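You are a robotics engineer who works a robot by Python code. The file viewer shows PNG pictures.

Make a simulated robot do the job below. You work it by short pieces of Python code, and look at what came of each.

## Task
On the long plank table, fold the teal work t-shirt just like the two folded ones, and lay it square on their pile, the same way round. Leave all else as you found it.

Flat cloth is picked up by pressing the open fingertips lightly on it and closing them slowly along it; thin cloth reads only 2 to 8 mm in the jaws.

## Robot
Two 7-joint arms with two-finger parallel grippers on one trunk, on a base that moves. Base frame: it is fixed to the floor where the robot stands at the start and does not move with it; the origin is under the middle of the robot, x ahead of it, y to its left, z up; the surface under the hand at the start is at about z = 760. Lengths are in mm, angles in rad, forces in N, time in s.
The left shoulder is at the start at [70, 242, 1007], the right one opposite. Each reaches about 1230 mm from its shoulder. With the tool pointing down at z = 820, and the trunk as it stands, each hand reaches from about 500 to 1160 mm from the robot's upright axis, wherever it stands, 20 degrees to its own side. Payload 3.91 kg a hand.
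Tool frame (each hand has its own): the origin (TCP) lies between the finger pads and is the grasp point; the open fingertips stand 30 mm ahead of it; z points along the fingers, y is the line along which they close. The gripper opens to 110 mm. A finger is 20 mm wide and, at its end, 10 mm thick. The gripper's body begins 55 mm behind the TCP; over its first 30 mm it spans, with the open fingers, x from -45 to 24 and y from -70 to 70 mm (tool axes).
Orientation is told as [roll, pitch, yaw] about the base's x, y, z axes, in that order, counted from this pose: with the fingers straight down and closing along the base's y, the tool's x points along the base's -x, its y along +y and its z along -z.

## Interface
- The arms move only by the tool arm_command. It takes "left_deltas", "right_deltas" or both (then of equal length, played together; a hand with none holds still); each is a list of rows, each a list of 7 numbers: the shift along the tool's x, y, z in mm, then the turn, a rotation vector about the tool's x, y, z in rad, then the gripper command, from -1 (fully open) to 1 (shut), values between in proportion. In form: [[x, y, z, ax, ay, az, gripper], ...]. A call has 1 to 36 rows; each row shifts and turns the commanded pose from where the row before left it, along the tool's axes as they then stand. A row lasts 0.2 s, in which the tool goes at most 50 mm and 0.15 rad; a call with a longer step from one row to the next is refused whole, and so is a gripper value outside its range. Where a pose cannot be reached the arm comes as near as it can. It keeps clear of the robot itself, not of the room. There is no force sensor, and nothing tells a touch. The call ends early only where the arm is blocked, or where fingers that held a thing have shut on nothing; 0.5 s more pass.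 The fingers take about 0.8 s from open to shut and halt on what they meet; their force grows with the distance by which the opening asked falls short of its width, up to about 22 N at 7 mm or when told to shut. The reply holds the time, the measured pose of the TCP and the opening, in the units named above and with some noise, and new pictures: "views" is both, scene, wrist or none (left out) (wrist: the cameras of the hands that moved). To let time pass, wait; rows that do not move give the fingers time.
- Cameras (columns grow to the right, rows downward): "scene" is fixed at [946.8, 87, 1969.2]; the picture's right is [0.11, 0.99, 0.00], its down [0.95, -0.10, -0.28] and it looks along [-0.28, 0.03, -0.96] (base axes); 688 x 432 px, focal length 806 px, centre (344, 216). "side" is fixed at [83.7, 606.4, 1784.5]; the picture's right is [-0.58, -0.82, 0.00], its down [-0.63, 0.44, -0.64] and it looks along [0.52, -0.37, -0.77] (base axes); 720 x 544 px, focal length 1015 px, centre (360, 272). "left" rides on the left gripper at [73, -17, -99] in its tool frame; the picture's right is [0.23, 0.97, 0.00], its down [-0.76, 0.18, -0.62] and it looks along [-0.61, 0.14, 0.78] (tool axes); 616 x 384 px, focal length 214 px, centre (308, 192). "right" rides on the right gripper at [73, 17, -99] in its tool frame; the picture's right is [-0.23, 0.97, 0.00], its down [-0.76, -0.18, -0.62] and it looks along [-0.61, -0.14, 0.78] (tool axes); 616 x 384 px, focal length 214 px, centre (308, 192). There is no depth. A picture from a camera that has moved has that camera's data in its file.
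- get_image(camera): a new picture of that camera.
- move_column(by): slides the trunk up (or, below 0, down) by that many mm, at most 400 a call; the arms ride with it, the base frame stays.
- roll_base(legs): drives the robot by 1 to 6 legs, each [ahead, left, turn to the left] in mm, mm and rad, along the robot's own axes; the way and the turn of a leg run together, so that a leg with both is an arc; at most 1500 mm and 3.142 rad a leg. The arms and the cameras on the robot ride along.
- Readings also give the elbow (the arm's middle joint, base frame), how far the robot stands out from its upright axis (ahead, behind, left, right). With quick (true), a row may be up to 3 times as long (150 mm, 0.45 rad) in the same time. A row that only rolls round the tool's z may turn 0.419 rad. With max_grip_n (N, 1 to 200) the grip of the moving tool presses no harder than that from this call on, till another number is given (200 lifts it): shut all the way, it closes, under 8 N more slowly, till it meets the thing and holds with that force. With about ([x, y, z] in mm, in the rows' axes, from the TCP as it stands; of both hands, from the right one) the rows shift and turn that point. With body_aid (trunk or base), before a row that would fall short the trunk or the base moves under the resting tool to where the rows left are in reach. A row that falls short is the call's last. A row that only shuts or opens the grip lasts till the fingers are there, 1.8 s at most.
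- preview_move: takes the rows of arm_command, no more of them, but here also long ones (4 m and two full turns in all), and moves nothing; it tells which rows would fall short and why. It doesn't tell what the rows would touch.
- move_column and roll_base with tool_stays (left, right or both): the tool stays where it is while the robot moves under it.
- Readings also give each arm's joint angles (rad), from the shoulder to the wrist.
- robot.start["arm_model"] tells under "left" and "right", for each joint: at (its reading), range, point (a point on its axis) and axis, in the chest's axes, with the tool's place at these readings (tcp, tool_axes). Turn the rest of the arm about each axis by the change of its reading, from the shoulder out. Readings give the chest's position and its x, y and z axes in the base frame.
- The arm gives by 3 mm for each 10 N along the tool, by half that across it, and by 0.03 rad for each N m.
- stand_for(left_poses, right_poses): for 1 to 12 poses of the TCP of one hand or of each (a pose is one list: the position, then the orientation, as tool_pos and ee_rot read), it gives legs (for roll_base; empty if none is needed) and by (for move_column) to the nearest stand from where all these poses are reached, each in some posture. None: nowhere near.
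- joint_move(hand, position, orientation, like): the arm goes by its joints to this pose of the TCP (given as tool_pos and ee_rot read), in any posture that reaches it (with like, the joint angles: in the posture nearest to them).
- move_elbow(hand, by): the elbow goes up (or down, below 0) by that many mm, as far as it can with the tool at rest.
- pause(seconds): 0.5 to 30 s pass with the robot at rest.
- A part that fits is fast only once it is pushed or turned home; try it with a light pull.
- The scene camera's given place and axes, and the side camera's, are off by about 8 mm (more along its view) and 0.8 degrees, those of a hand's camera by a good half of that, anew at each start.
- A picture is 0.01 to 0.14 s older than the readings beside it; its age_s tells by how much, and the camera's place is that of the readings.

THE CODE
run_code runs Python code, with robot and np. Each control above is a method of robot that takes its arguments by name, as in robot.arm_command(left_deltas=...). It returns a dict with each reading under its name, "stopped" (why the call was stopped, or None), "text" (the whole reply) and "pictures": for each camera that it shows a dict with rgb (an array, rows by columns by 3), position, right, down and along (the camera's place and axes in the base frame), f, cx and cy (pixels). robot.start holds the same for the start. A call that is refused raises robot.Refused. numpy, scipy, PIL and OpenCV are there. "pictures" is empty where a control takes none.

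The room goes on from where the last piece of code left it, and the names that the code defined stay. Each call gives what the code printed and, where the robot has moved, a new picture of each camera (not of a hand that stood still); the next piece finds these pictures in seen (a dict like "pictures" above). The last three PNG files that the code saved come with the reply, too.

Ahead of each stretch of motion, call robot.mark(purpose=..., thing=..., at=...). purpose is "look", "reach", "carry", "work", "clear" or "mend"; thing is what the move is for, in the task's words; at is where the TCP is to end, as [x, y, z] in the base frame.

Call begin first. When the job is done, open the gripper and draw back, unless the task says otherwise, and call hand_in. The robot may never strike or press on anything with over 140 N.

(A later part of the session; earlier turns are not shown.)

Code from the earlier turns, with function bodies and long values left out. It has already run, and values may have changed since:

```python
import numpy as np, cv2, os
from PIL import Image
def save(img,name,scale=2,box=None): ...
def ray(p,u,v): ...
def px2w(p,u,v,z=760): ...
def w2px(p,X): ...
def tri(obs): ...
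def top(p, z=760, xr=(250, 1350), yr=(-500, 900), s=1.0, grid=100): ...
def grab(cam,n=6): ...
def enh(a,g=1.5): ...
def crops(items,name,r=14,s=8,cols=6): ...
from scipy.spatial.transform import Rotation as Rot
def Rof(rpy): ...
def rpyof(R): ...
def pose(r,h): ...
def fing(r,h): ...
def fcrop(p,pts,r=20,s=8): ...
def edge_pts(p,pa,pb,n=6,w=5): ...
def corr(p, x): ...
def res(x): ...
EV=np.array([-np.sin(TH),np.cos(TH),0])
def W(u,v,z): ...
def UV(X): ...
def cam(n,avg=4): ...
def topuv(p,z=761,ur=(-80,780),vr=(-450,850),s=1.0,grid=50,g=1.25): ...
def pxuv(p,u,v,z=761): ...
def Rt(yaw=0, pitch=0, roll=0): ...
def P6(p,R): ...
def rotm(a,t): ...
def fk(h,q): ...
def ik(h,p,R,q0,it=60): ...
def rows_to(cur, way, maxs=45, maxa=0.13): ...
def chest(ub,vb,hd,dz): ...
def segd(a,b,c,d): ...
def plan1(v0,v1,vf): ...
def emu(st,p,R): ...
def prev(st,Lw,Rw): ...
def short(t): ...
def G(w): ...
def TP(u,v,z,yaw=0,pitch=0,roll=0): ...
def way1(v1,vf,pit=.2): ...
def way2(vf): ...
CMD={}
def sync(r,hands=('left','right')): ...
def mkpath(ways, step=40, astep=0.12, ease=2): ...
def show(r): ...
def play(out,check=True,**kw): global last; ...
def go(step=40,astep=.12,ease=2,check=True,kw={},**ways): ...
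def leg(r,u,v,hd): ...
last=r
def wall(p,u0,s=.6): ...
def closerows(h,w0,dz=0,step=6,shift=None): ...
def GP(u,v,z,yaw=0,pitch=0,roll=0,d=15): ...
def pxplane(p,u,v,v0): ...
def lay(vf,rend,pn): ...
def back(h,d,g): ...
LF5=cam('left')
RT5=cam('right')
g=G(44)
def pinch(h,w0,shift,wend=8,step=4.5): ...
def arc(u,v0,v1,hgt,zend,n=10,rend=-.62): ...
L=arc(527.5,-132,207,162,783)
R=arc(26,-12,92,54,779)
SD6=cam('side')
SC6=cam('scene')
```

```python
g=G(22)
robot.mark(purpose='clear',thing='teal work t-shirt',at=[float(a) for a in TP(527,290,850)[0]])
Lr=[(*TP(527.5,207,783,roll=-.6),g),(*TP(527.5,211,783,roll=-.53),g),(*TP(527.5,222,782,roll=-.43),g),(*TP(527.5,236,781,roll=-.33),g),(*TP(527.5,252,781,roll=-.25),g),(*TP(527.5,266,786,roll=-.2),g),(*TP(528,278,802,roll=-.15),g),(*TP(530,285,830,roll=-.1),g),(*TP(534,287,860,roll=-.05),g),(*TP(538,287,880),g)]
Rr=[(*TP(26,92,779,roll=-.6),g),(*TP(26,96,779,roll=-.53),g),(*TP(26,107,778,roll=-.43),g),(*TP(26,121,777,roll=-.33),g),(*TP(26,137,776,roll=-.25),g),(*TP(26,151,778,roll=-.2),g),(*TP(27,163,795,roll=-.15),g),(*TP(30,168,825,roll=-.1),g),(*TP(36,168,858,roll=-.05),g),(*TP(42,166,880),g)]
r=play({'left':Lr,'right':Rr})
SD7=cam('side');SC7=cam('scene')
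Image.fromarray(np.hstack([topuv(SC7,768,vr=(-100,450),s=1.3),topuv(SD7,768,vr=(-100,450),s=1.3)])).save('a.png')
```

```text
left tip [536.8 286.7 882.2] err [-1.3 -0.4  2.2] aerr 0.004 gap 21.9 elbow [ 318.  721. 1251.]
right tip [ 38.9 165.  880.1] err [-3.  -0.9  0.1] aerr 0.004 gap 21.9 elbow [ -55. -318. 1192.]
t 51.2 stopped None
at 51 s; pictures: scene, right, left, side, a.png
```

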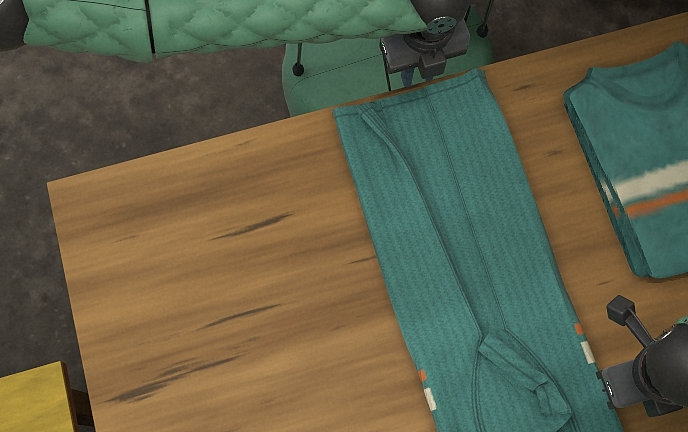

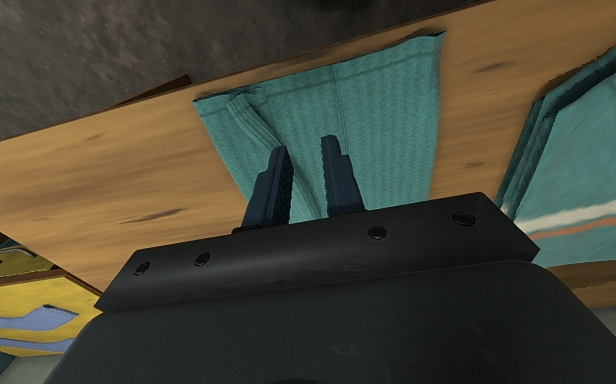

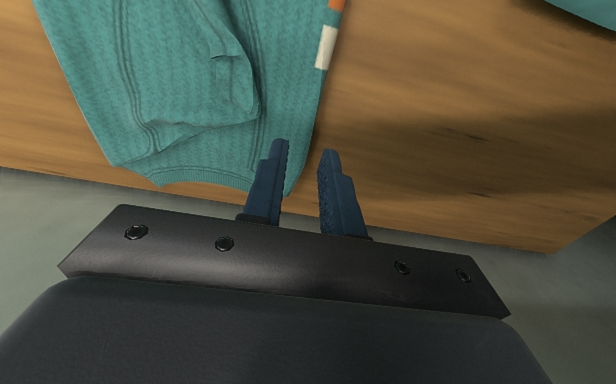

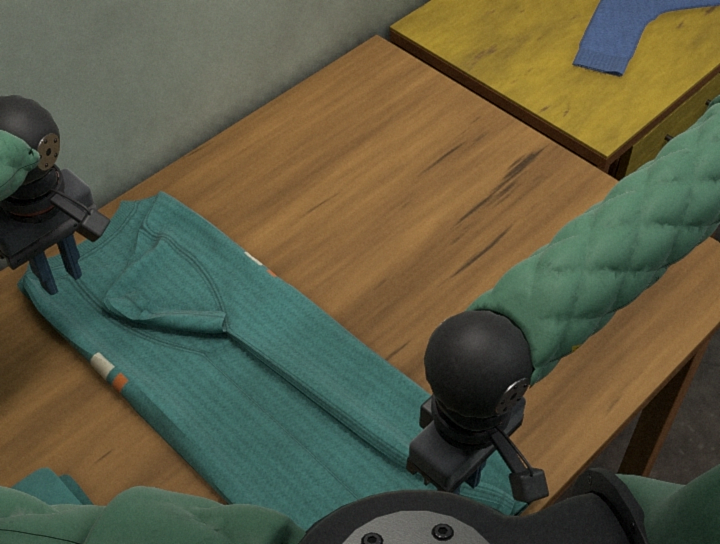

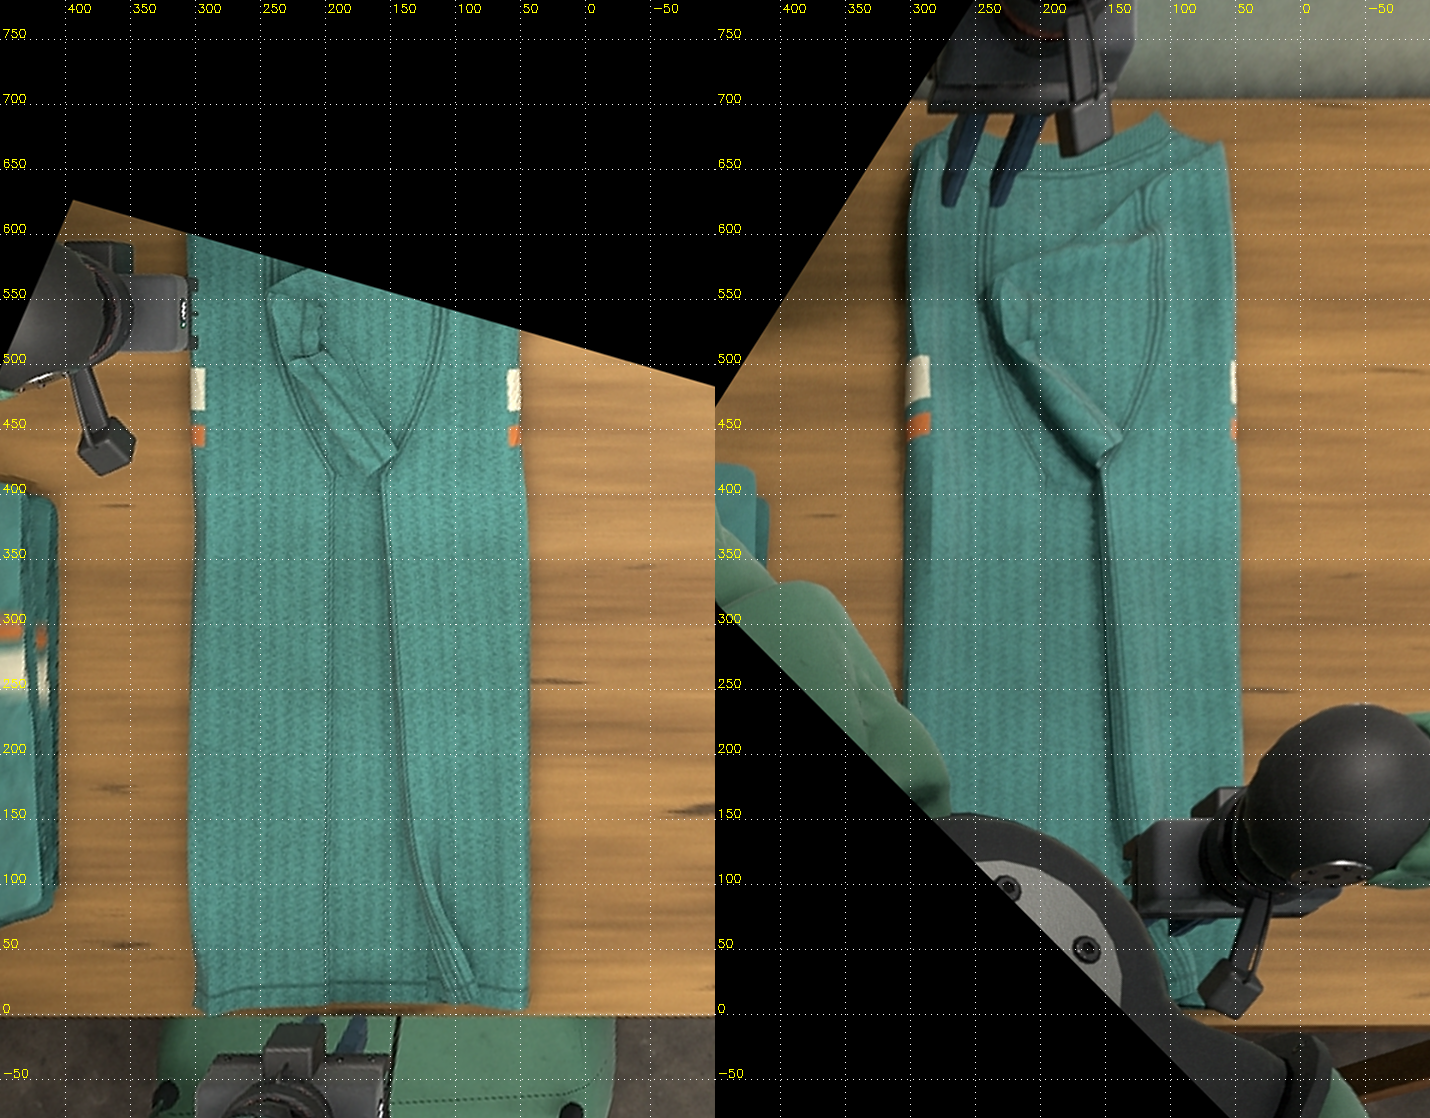

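```python
LF7=cam('left');RT7=cam('right')
save(enh(LF7['rgb'],1.4),'a.png',4,(20,0,380,230))
save(enh(RT7['rgb'],1.4),'b.png',3.3,(170,0,616,280))
save(enh(SD7['rgb'],1.7),'c.png',4.5,(0,170,300,420))
```

```text
at 51 s; pictures: a.png, b.png, c.png
```

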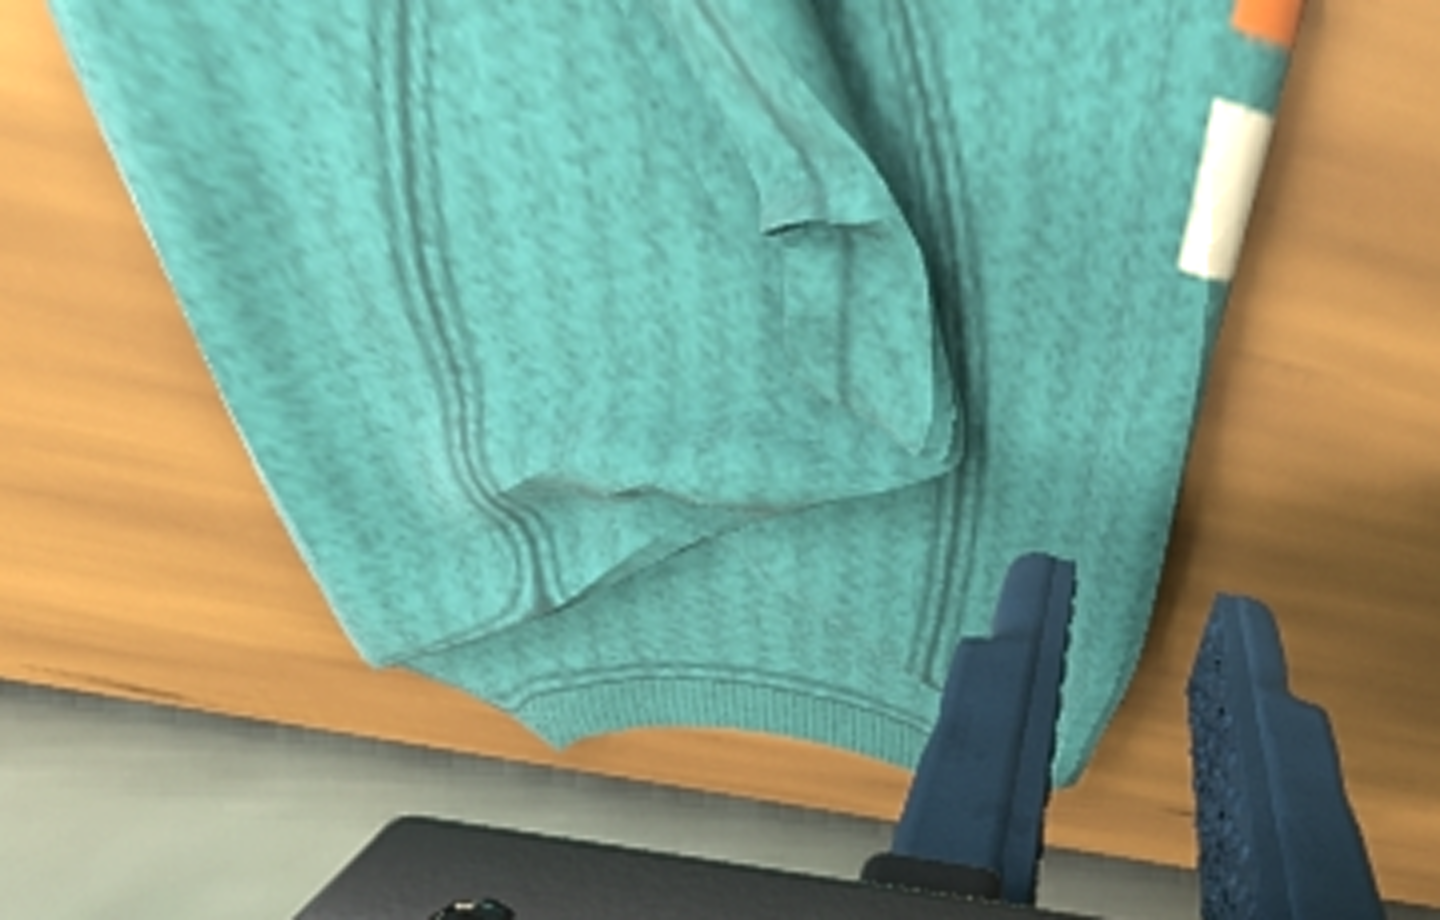

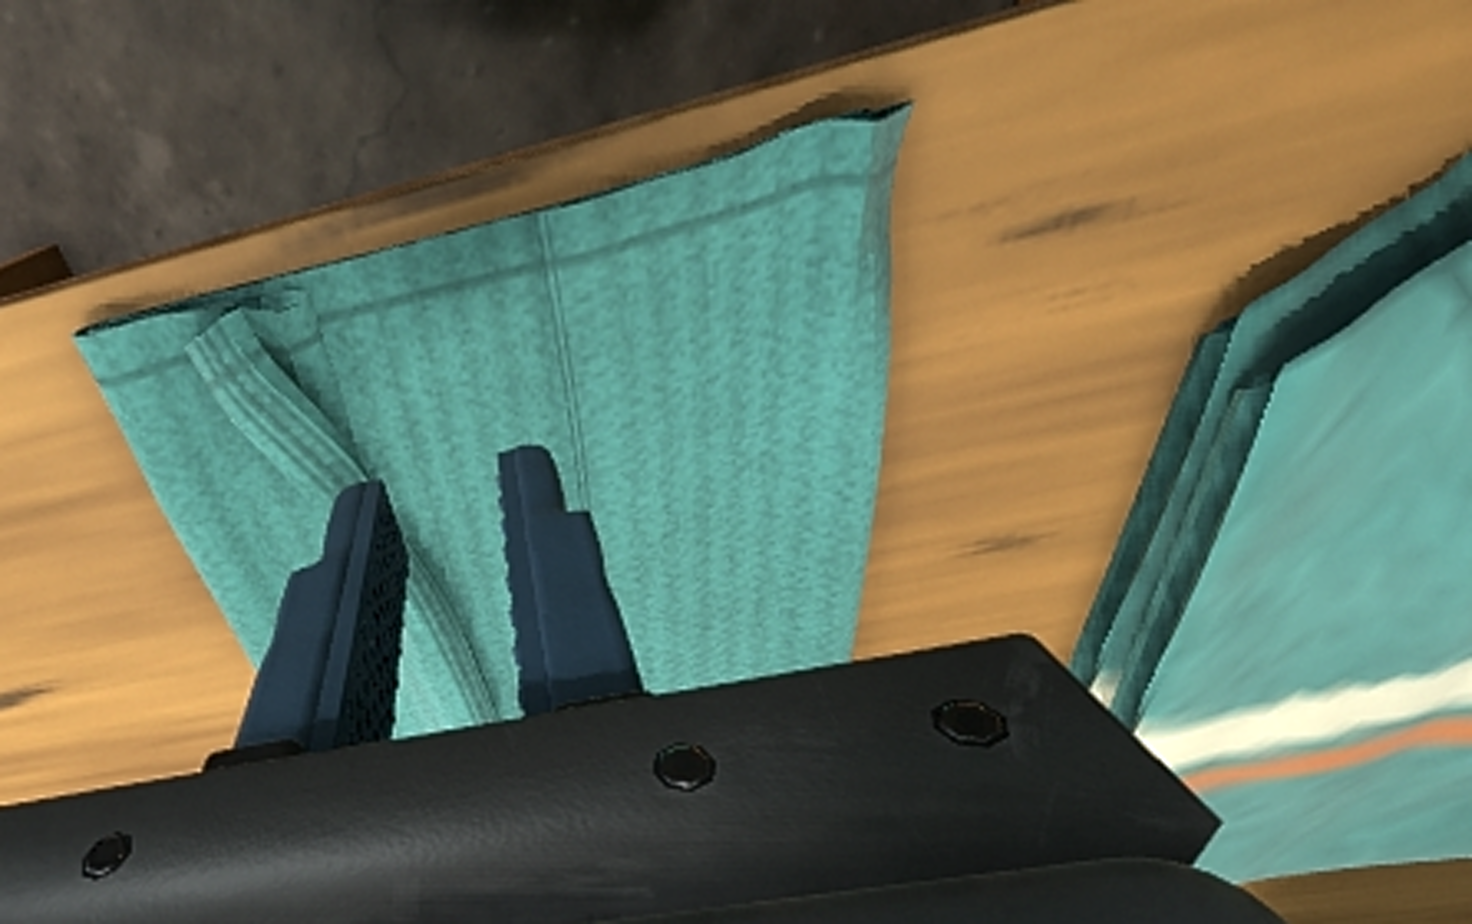

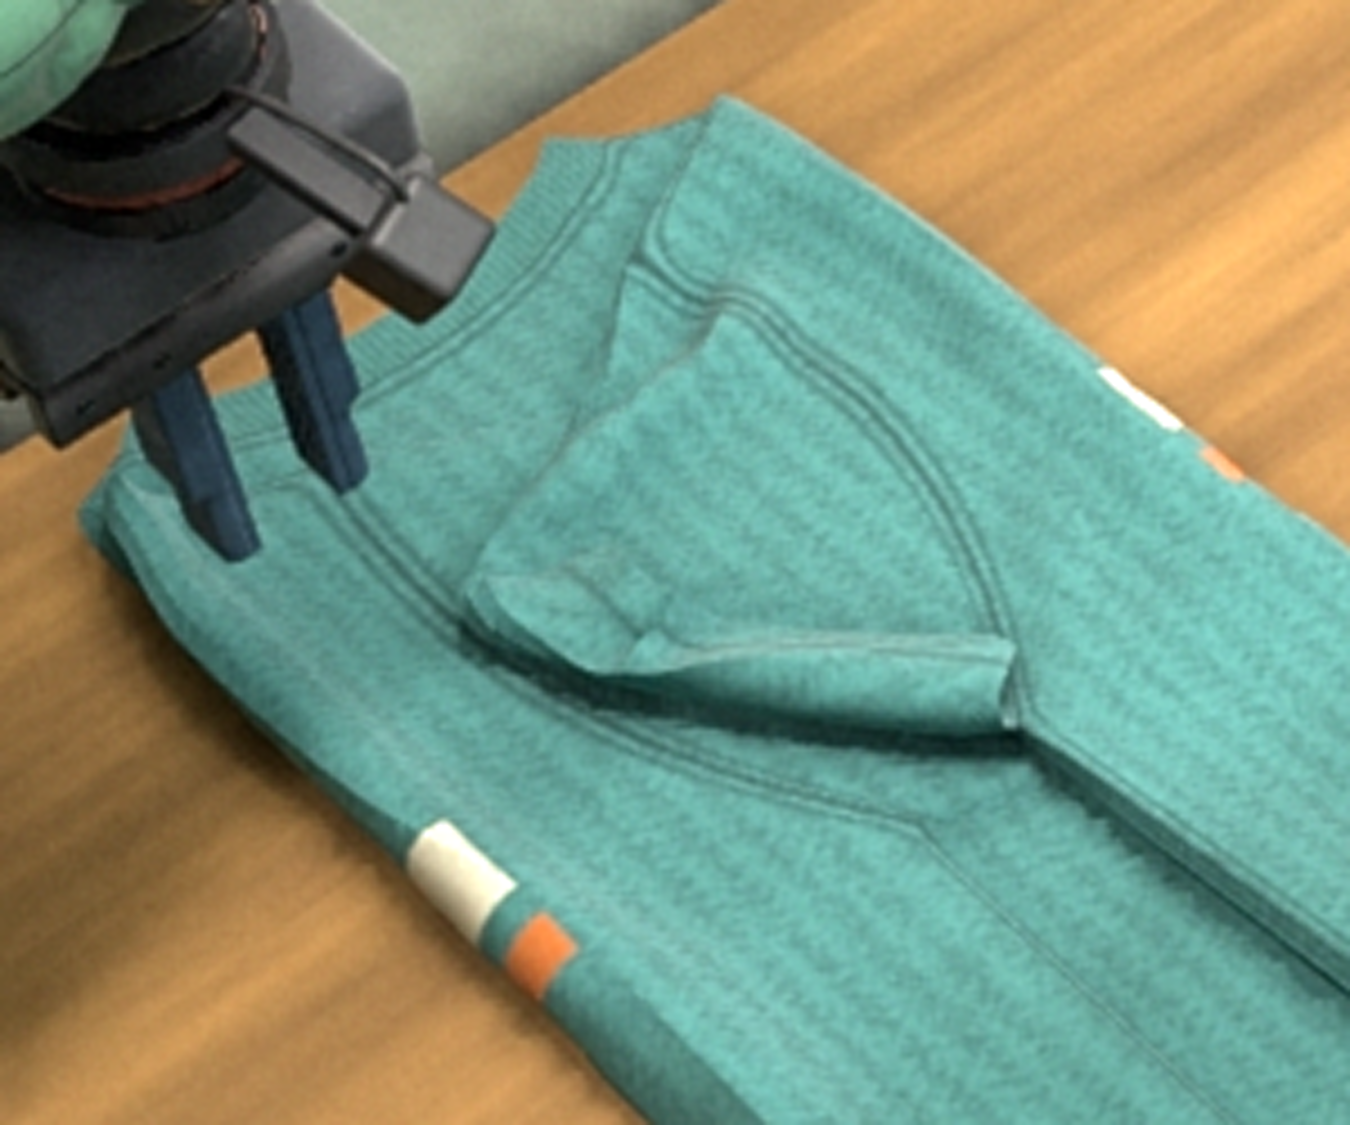

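```python
save(enh(SC7['rgb'],1.6),'a.png',7,(420,300,620,432))
def t3(*o):
    X,e=tri(list(o));return np.round(UV(X),1),e
print('right shoulder corner',t3((SD7,725/4.5,170+97/4.5),(LF7,20+378/4,667/4)))
print('collar tip R',t3((SD7,545/4.5,170+142/4.5),(LF7,20+563/4,748/4)))
print('left shoulder corner',t3((SD7,82/4.5,170+515/4.5),(LF7,20+1072/4,787/4)))
print('cuff kink',t3((SD7,652/4.5,170+635/4.5),(LF7,20+762/4,235/4)))
print('sleeve top corner',t3((SD7,470/4.5,170+598/4.5),(LF7,20+958/4,463/4)))
print('shoulder point R',t3((SD7,640/4.5,170+257/4.5),(LF7,20+548/4,610/4)))
print('seam hump',t3((SD7,722/4.5,170+305/4.5),(LF7,20+500/4,493/4)))
```

```text
right shoulder corner (array([670.3,  60.4, 767.4]), [array([0., 0.]), array([-0.,  0.])])
collar tip R (array([697.8, 109.6, 762.7]), [array([0.2, 0.2]), array([-0. ,  0.3])])
left shoulder corner (array([679.3, 291.8, 756.1]), [array([-0.6, -0.7]), array([ 0.1, -0.8])])
cuff kink (array([514.5, 199.8, 773.4]), [array([ 4.6, -4.5]), array([9.3, 2. ])])
sleeve top corner (array([554.4, 240.3, 781.2]), [array([-1.2,  0.2]), array([-1.2, -1. ])])
shoulder point R (array([632.1, 121.8, 771.6]), [array([-0.1, -0.3]), array([ 0.3, -0.3])])
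seam hump (array([592.1, 120.6, 779.4]), [array([-0. ,  0.3]), array([-0.3,  0.2])])
at 51 s; pictures: a.png
```

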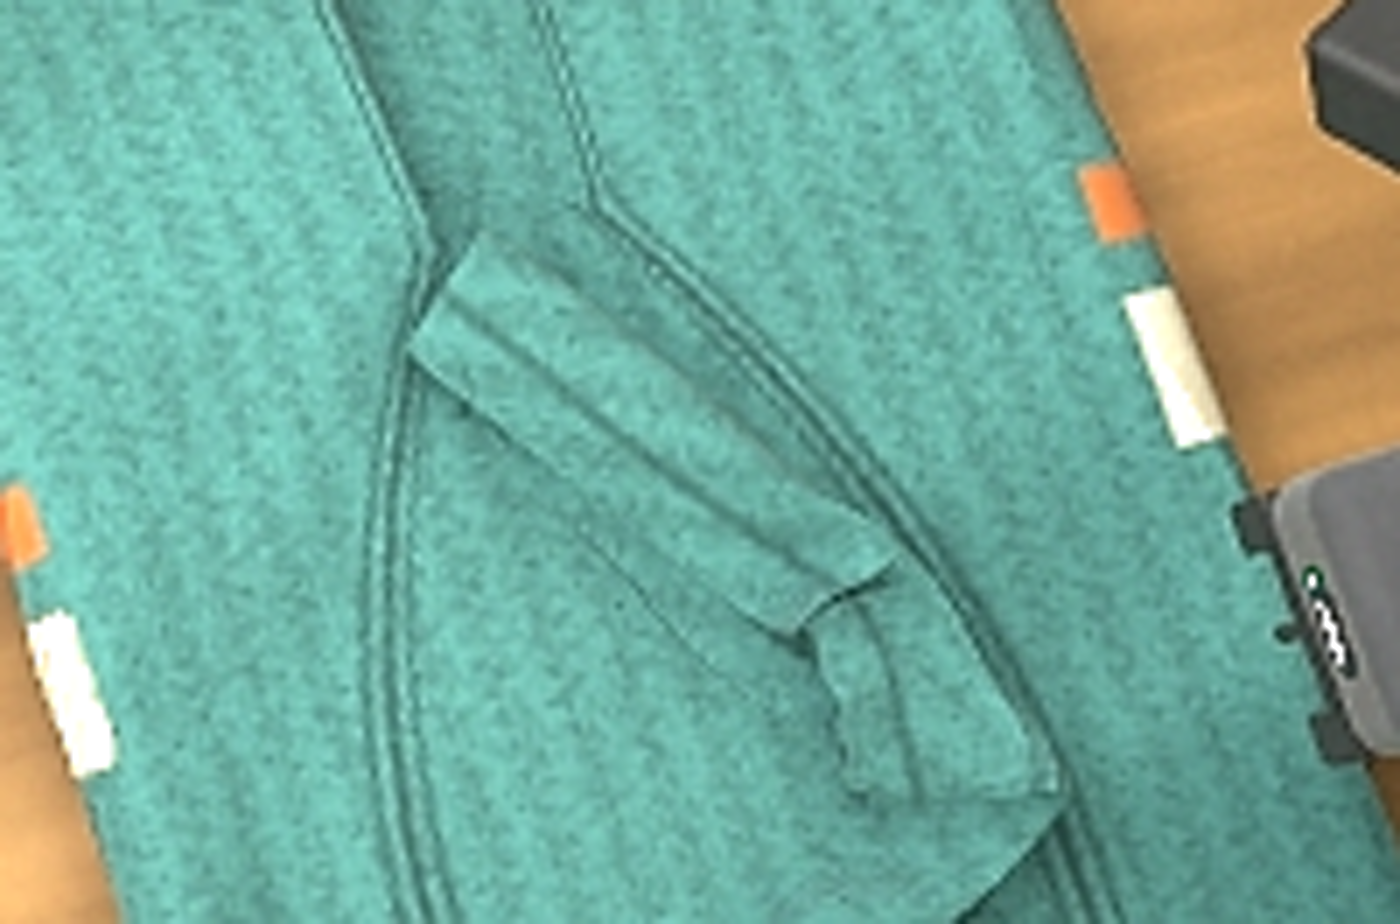

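```python
print('cuff low corner',t3((SC7,478.3,350),(SD7,225.6,314.4)))
print('kink',t3((SC7,533.9,391),(LF7,210.5,58.7)))
print('cuff up corner',t3((SC7,420+845/7,300+795/7),(LF7,20+785/4,350/4)))
print('fold end',t3((SC7,420+1060/7,300+795/7),(LF7,20+958/4,463/4)))
print('pit2',t3((SC7,420+432/7,300+245/7),(SD7,1035/4.5,170+728/4.5)))
print('pit1',t3((SC7,420+597/7,300+200/7),(SD7,922/4.5,170+828/4.5)))
save(enh(SC7['rgb'],1.6),'a.png',7,(325,60,500,190))
save(enh(RT7['rgb'],1.6),'b.png',10,(185,70,300,170))
```

```text
cuff low corner (array([433.5, 142.2, 779. ]), [array([ 0.1, -0. ]), array([0., 0.])])
kink (array([511.2, 197. , 790. ]), [array([ 0., -0.]), array([-0. , -0.1])])
cuff up corner (array([541. , 197.6, 775.8]), [array([-1.4, -1.4]), array([1.3, 2.9])])
fold end (array([556.1, 240.8, 777.7]), [array([0.4, 0.2]), array([-0.3, -0.5])])
pit2 (array([413.1, 154.4, 773.8]), [array([-0.6, -0.3]), array([-0.8,  0. ])])
pit1 (array([413.8, 193.8, 765. ]), [array([0.2, 0. ]), array([0.2, 0. ])])
at 51 s; pictures: a.png, b.png
```

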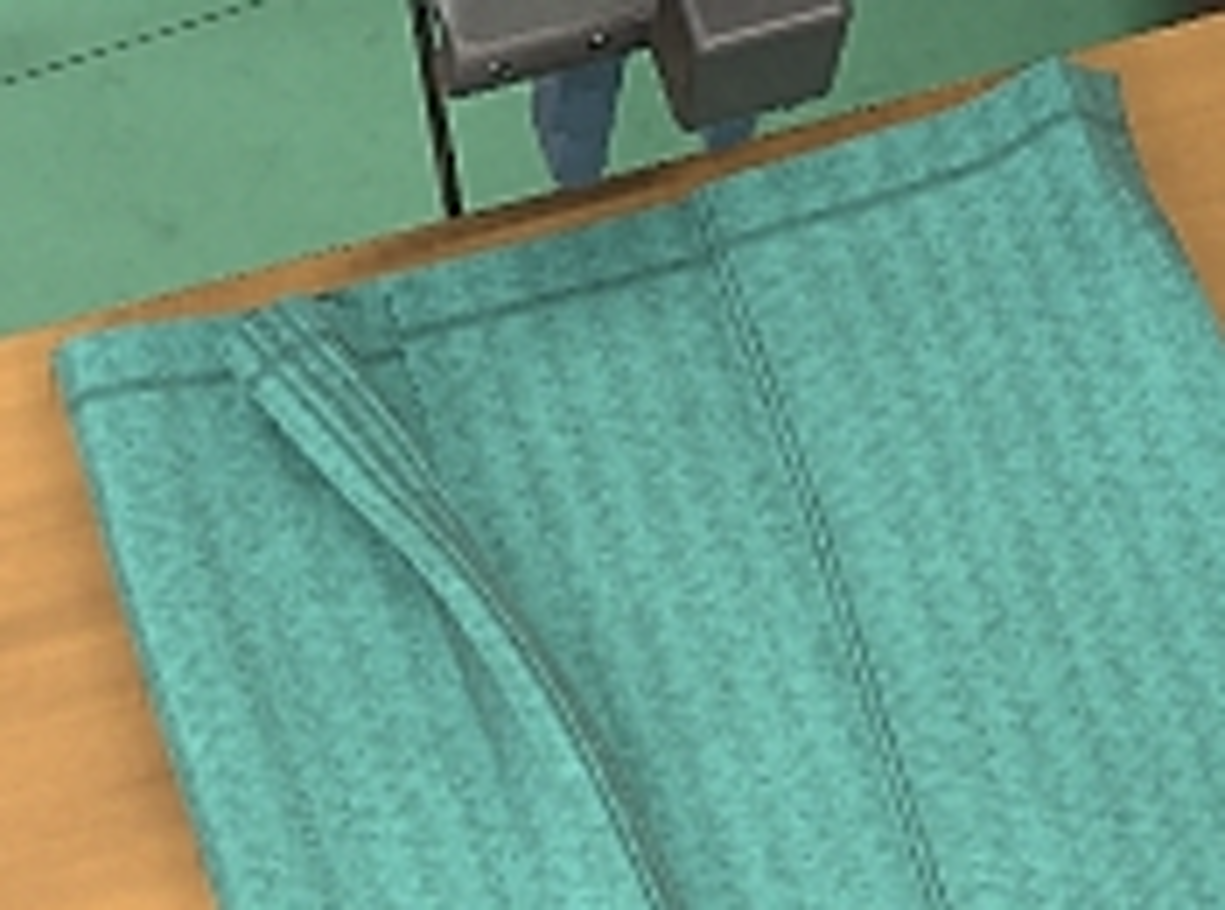

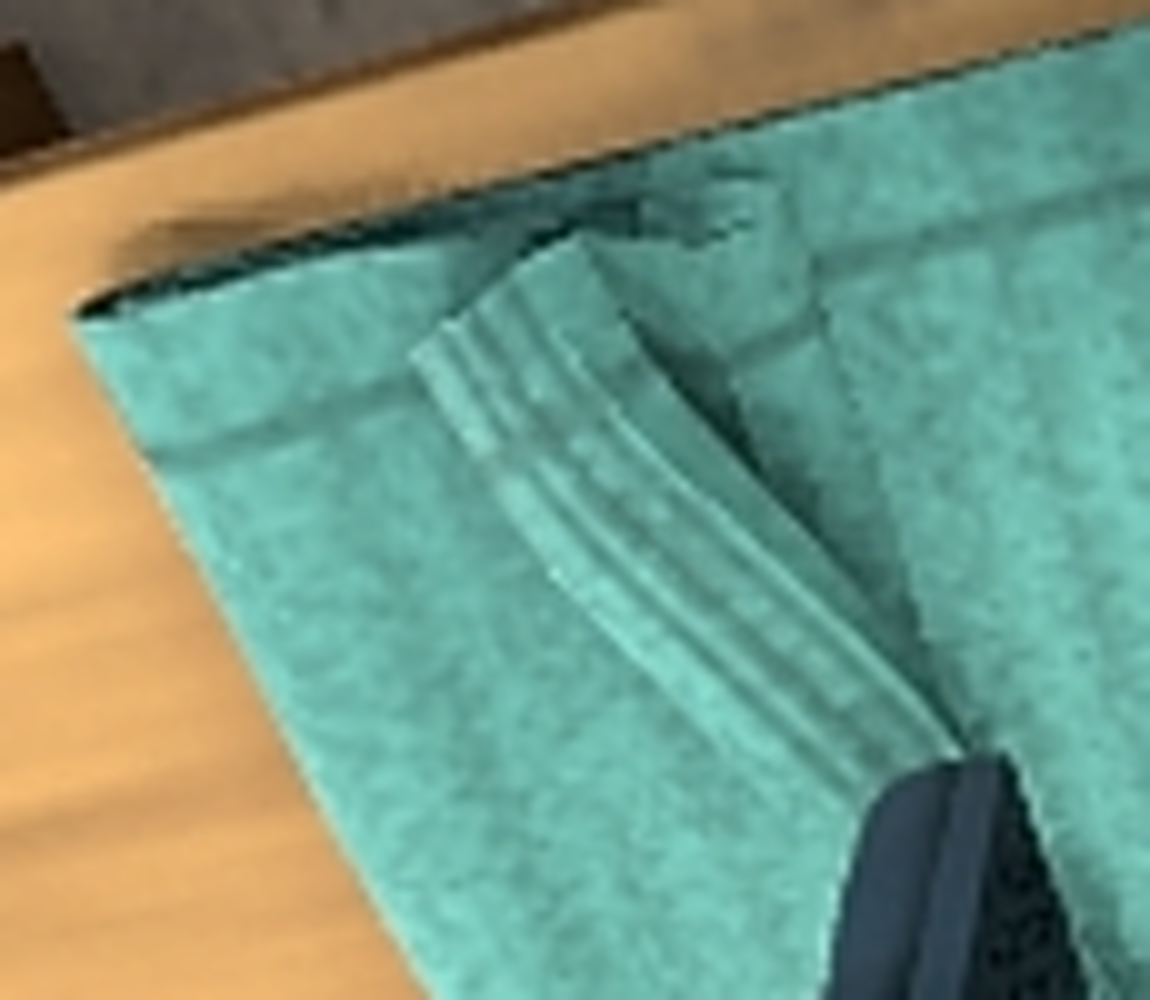

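```python
robot.mark(purpose='work',thing='teal work t-shirt',at=[float(a) for a in TP(470,262,790)[0]])
g=G(55);y=-1.1
Lw=[(*TP(520,200,845,yaw=-.75),g),(*TP(508,163,805,yaw=y),g),(*TP(508,162,771,yaw=y),g)]
Rw=[(*TP(36,95,840),1),(*TP(32,63,800),1),(*TP(32,62,769),1)]
r=go(left=Lw,right=Rw,step=30,astep=.13,ease=2)
save(enh(cam('left')['rgb'],1.5),'a.png',3,(100,20,520,260))
save(enh(cam('right')['rgb'],1.5),'b.png',3,(100,20,520,260))
```

```text
left tip [507.  162.1 773.3] err [-1.   0.1  2.3] aerr 0.002 gap 54.6 elbow [ 361.  606. 1196.]
right tip [ 30.4  61.4 769.5] err [-1.6 -0.6  0.5] aerr 0.003 gap 0.0 elbow [-145. -380. 1156.]
t 54.5 stopped None
at 55 s; pictures: scene, right, left, side, a.png, b.png
```

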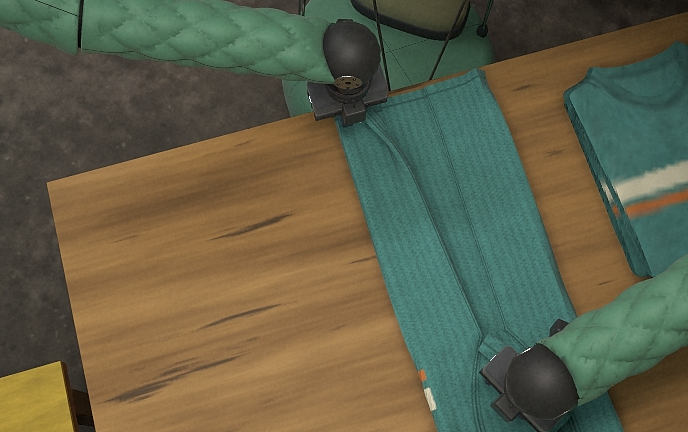

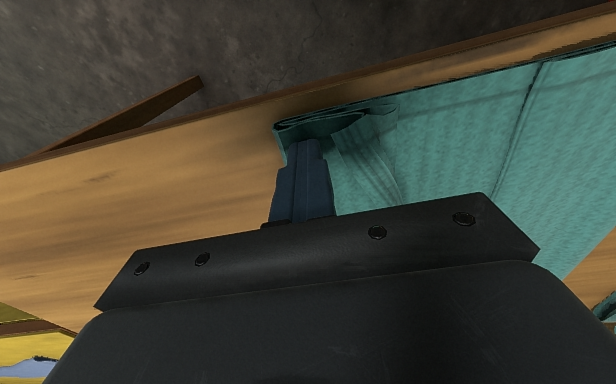

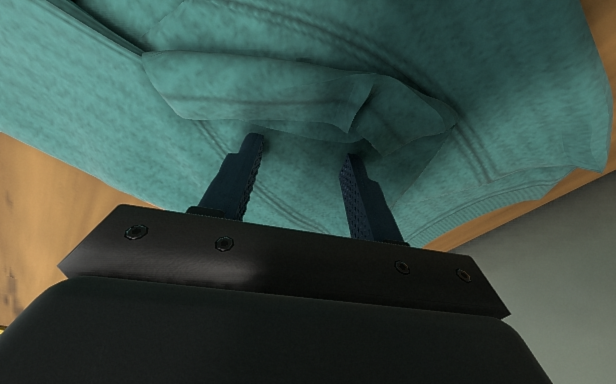

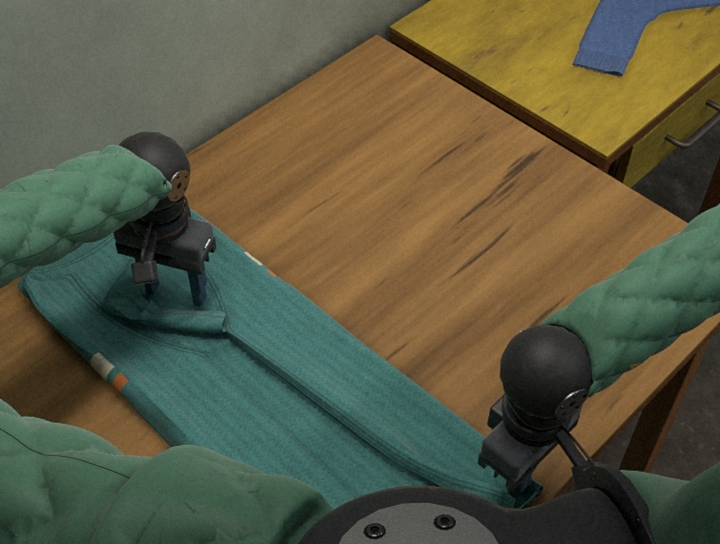

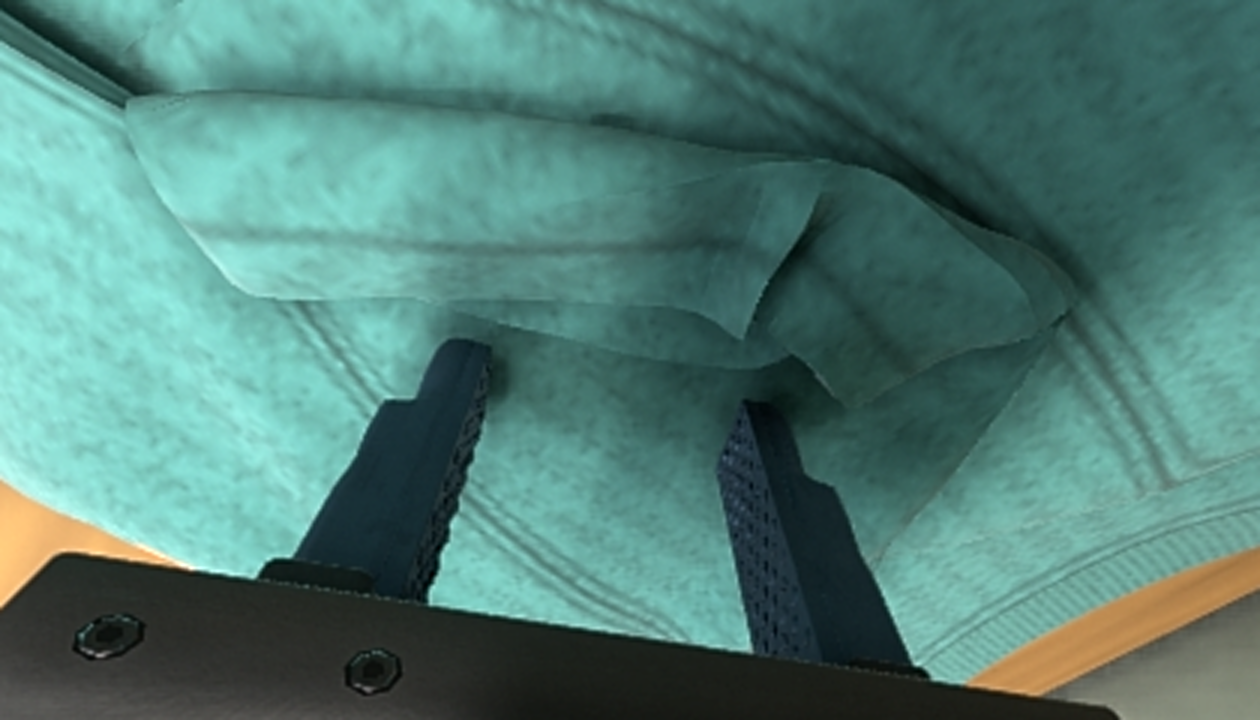

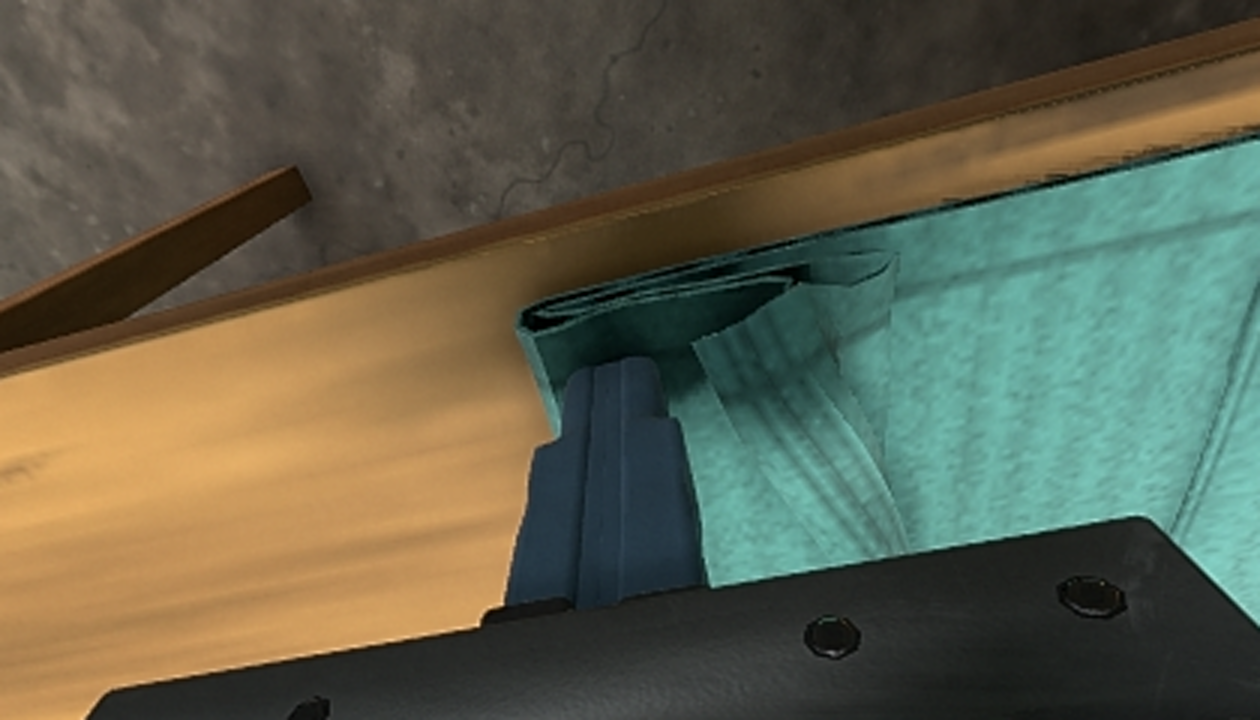

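```python
Lw=[(*TP(504,175,769,yaw=y),g),(*TP(483,240,769,yaw=y),g),(*TP(477,262,780,yaw=y),g),(*TP(478,275,820,yaw=-1.0),g),(*TP(500,280,880,yaw=-.7),g)]
Rw=[(*TP(32,75,768),1),(*TP(32,135,768),1),(*TP(32,160,771),1),(*TP(40,172,815),1),(*TP(75,160,880),1)]
r=go(left=Lw,right=Rw,step=18,astep=.1,ease=2)
SD8=cam('side');SC8=cam('scene')
Image.fromarray(np.hstack([topuv(SC8,768,vr=(-100,450),s=1.3),topuv(SD8,768,vr=(-100,450),s=1.3)])).save('a.png')
```

```text
left tip [498.7 280.  882.1] err [-1.3 -0.1  2.1] aerr 0.005 gap 54.6 elbow [ 314.  728. 1253.]
right tip [ 72.9 159.1 880.1] err [-2.1 -1.   0.1] aerr 0.003 gap 0.0 elbow [ -57. -318. 1189.]
t 57.8 stopped None
at 58 s; pictures: scene, right, left, side, a.png
```

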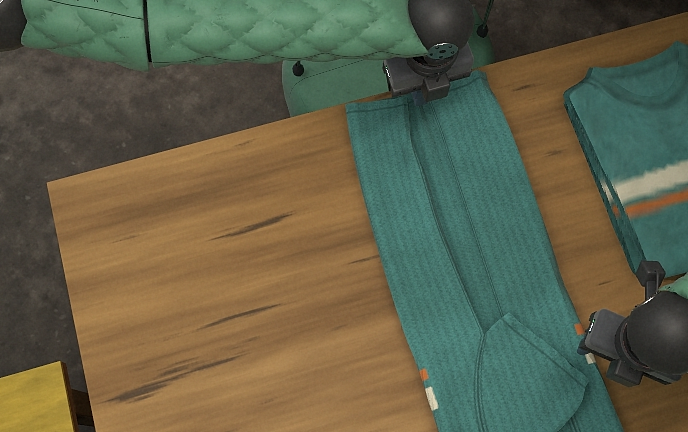

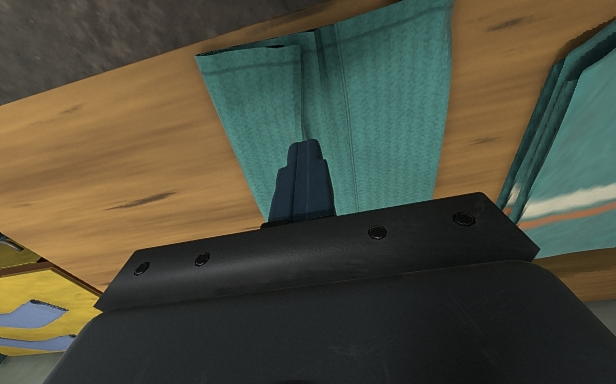

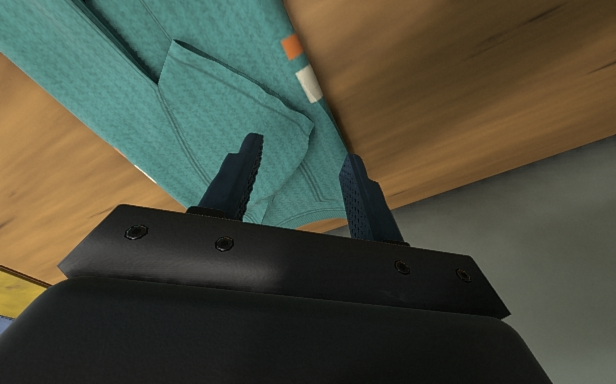

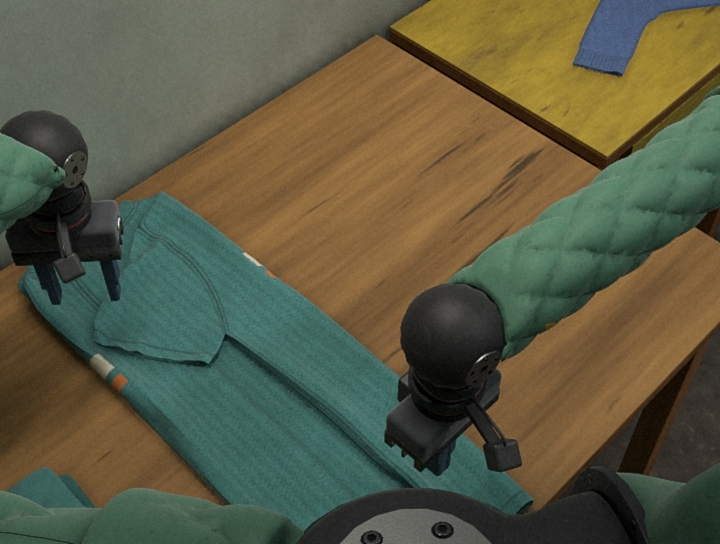

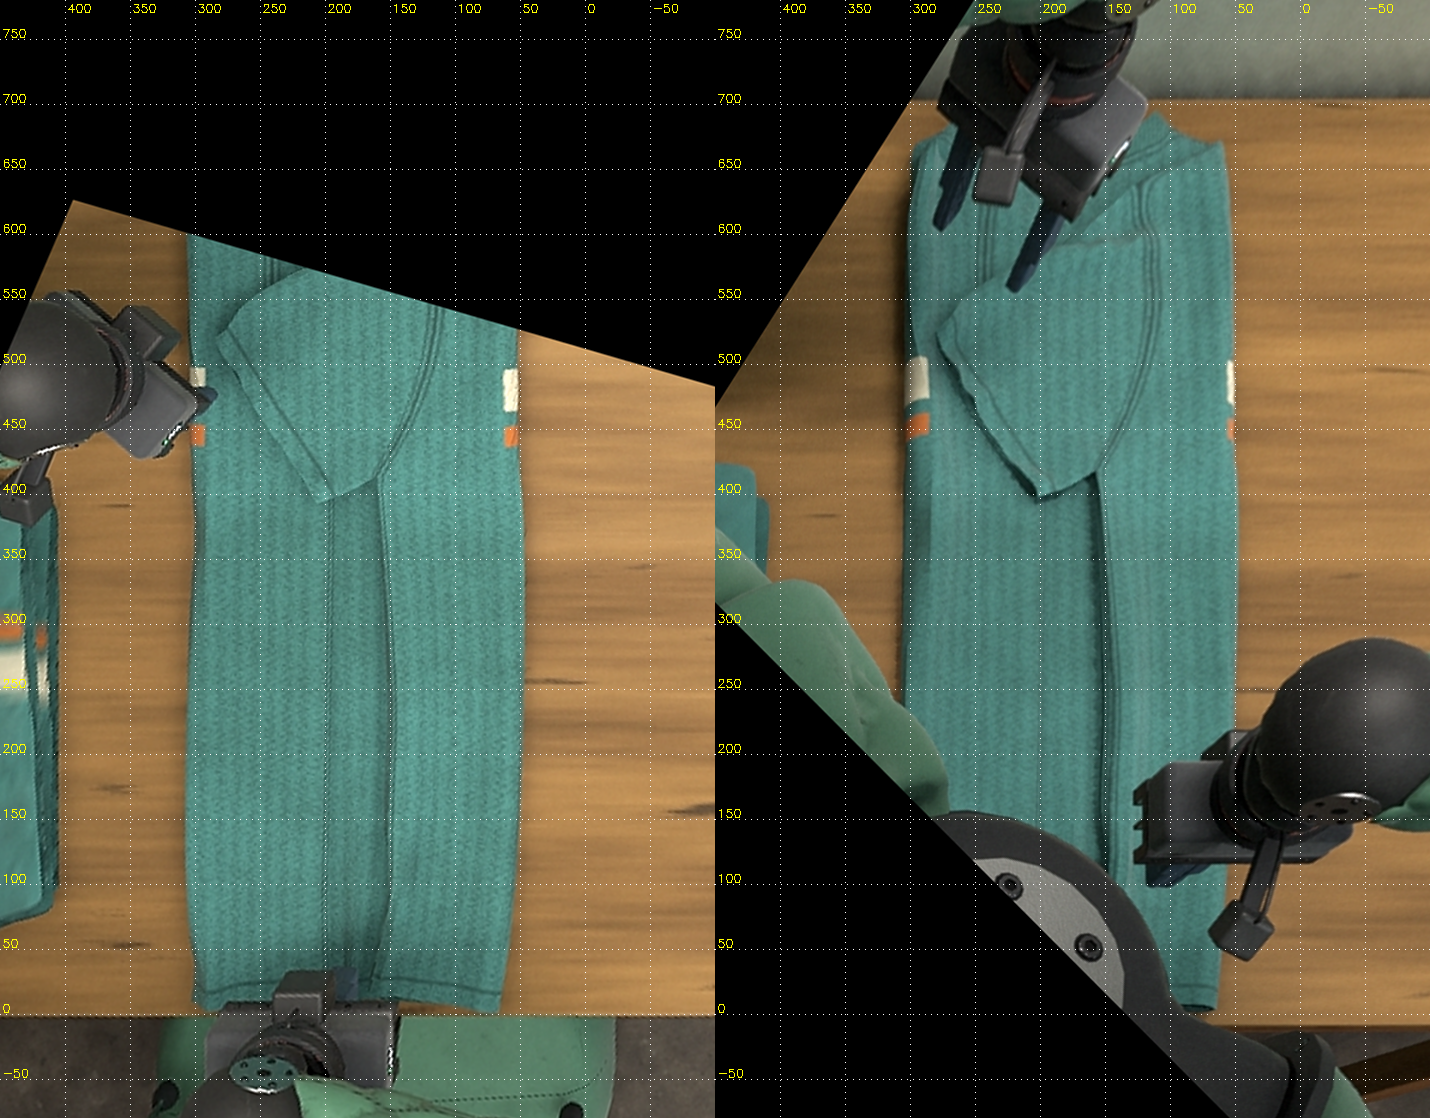

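```python
def emu2(st,p,R):
    c,Rc=chest(*st);x,y_,h=last['robot x, y, heading'];R0c=Rot.from_rotvec([0,0,h]).as_matrix();M=R0c@Rc.T
    return np.array([x,y_,last['chest position'][2]])+M@(p-c),M@R
def prev2(st,Lw,Rw):
    s=(st[0],st[1],np.radians(st[2]),st[3])
    L=[(*emu2(s,p,R),0) for p,R in Lw];Rr=[(*emu2(s,p,R),0) for p,R in Rw]
    try: return short(robot.preview_move(left_deltas=rows_to(CMD['left'][:2],L),right_deltas=rows_to(CMD['right'][:2],Rr))['text'])
    except robot.Refused as e: return 'refused '+str(e)
def way3(yl,yr):
    pts=[(645,850,0),(645,760,0),(560,880,0),(340,1000,.1),(130,900,.2),(40,790,.2),(-40,785,0),(-40,850,0)]
    return [TP(u,275,z,yaw=yl,pitch=p) for u,z,p in pts],[TP(u,80,z,yaw=yr,pitch=p) for u,z,p in pts]
for st in[(-390,178,0,200),(-390,178,0,300),(-370,178,0,300),(-400,178,0,150),(-410,178,0,100)]:
    print(st,prev2(st,*way3(-np.pi/2,np.pi/2)))
```

```text
(-390, 178, 0, 200) left row 7, 8  joint 4 at its end (1 is at the shoulder) 64.0 | right row 1, 2, 3, 4, 5, 7, 8  joint 7 at its end (1 is at the shoulder) 305.0
(-390, 178, 0, 300) left row 4, 8  the arm would meet the other arm 75.0 | right row 1, 2, 3, 4, 5, 8  joint 7 at its end (1 is at the shoulder) 299.0
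(-370, 178, 0, 300) left row 8  joint 4 at its end (1 is at the shoulder) 28.0 | right row 1, 2, 3, 4, 5, 8  joint 7 at its end (1 is at the shoulder) 288.0
(-400, 178, 0, 150) left row 6, 7, 8  joint 4 at its end (1 is at the shoulder) 36.0 | right row 1, 2, 3, 4, 5, 6, 7, 8  joint 7 at its end (1 is at the shoulder) 315.0
(-410, 178, 0, 100) left row 6, 7, 8  joint 4 at its end (1 is at the shoulder) 46.0 | right row 1, 2, 3, 4, 5, 6, 7, 8  joint 7 at its end (1 is at the shoulder) 328.0
at 58 s; pictures: scene, side
```

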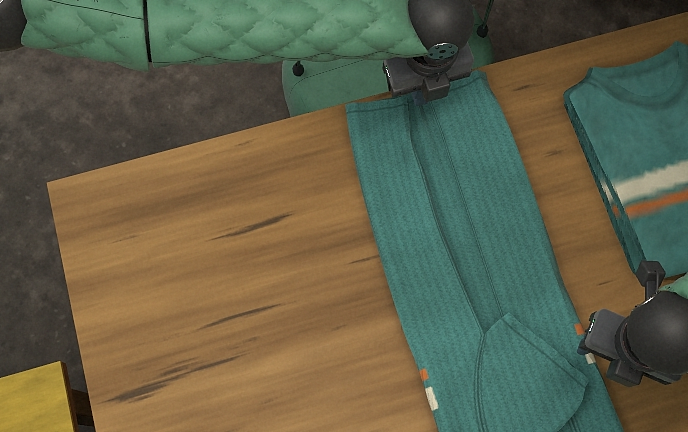

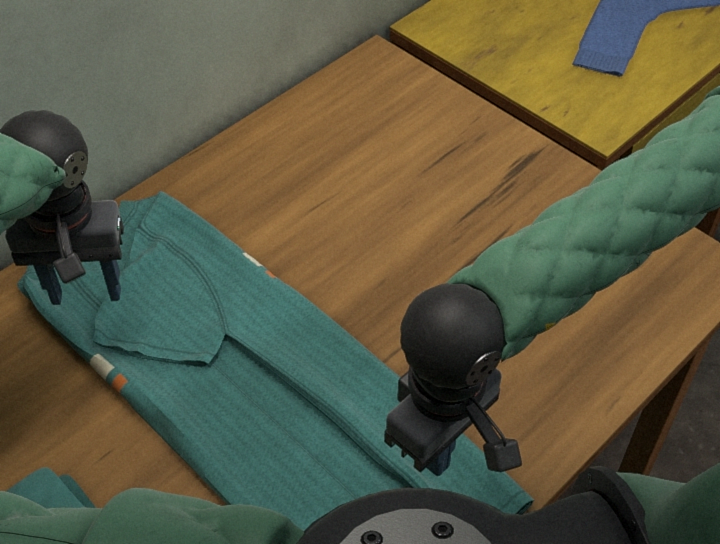

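```python
def way3(yl,yr,pe=0):
    pts=[(645,850,0),(645,760,0),(560,880,0),(340,1000,pe/2),(130,900,pe),(40,790,pe),(-40,783,0),(-30,810,0)]
    return [TP(u,275,z,yaw=yl,pitch=p) for u,z,p in pts],[TP(u,80,z,yaw=yr,pitch=p) for u,z,p in pts]
for st in[(-385,178,0,300),(-370,178,0,300),(-380,200,-8,300),(-370,240,-15,300)]:
  for yl,yr in[(-np.pi/2,-np.pi/2),(0,0)]:
    print(st,round(yl,1),prev2(st,*way3(yl,yr)))
print(last['left_joint angles'],last['right_joint angles'])
```

```text
(-385, 178, 0, 300) -1.6 every row is in reach
(-385, 178, 0, 300) 0 every row is in reach
(-370, 178, 0, 300) -1.6 every row is in reach
(-370, 178, 0, 300) 0 every row is in reach
(-380, 200, -8, 300) -1.6 right row 2  the arm is stretched 11.0
(-380, 200, -8, 300) 0 right row 2  the arm is stretched 11.0
(-370, 240, -15, 300) -1.6 left row 8  joint 4 at its end (1 is at the shoulder) 14.0 | right row 2  the arm is stretched 68.0
(-370, 240, -15, 300) 0 left row 8  joint 4 at its end (1 is at the shoulder) 14.0 | right row 2  joint 4, 7 at its end (1 is at the shoulder) 68.0
[1.302, 1.262, -1.63, 1.864, 1.386, -1.292, 0.572] [1.367, 0.195, -1.857, 2.18, -1.934, 1.424, -1.747]
at 58 s; pictures: scene, side
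```

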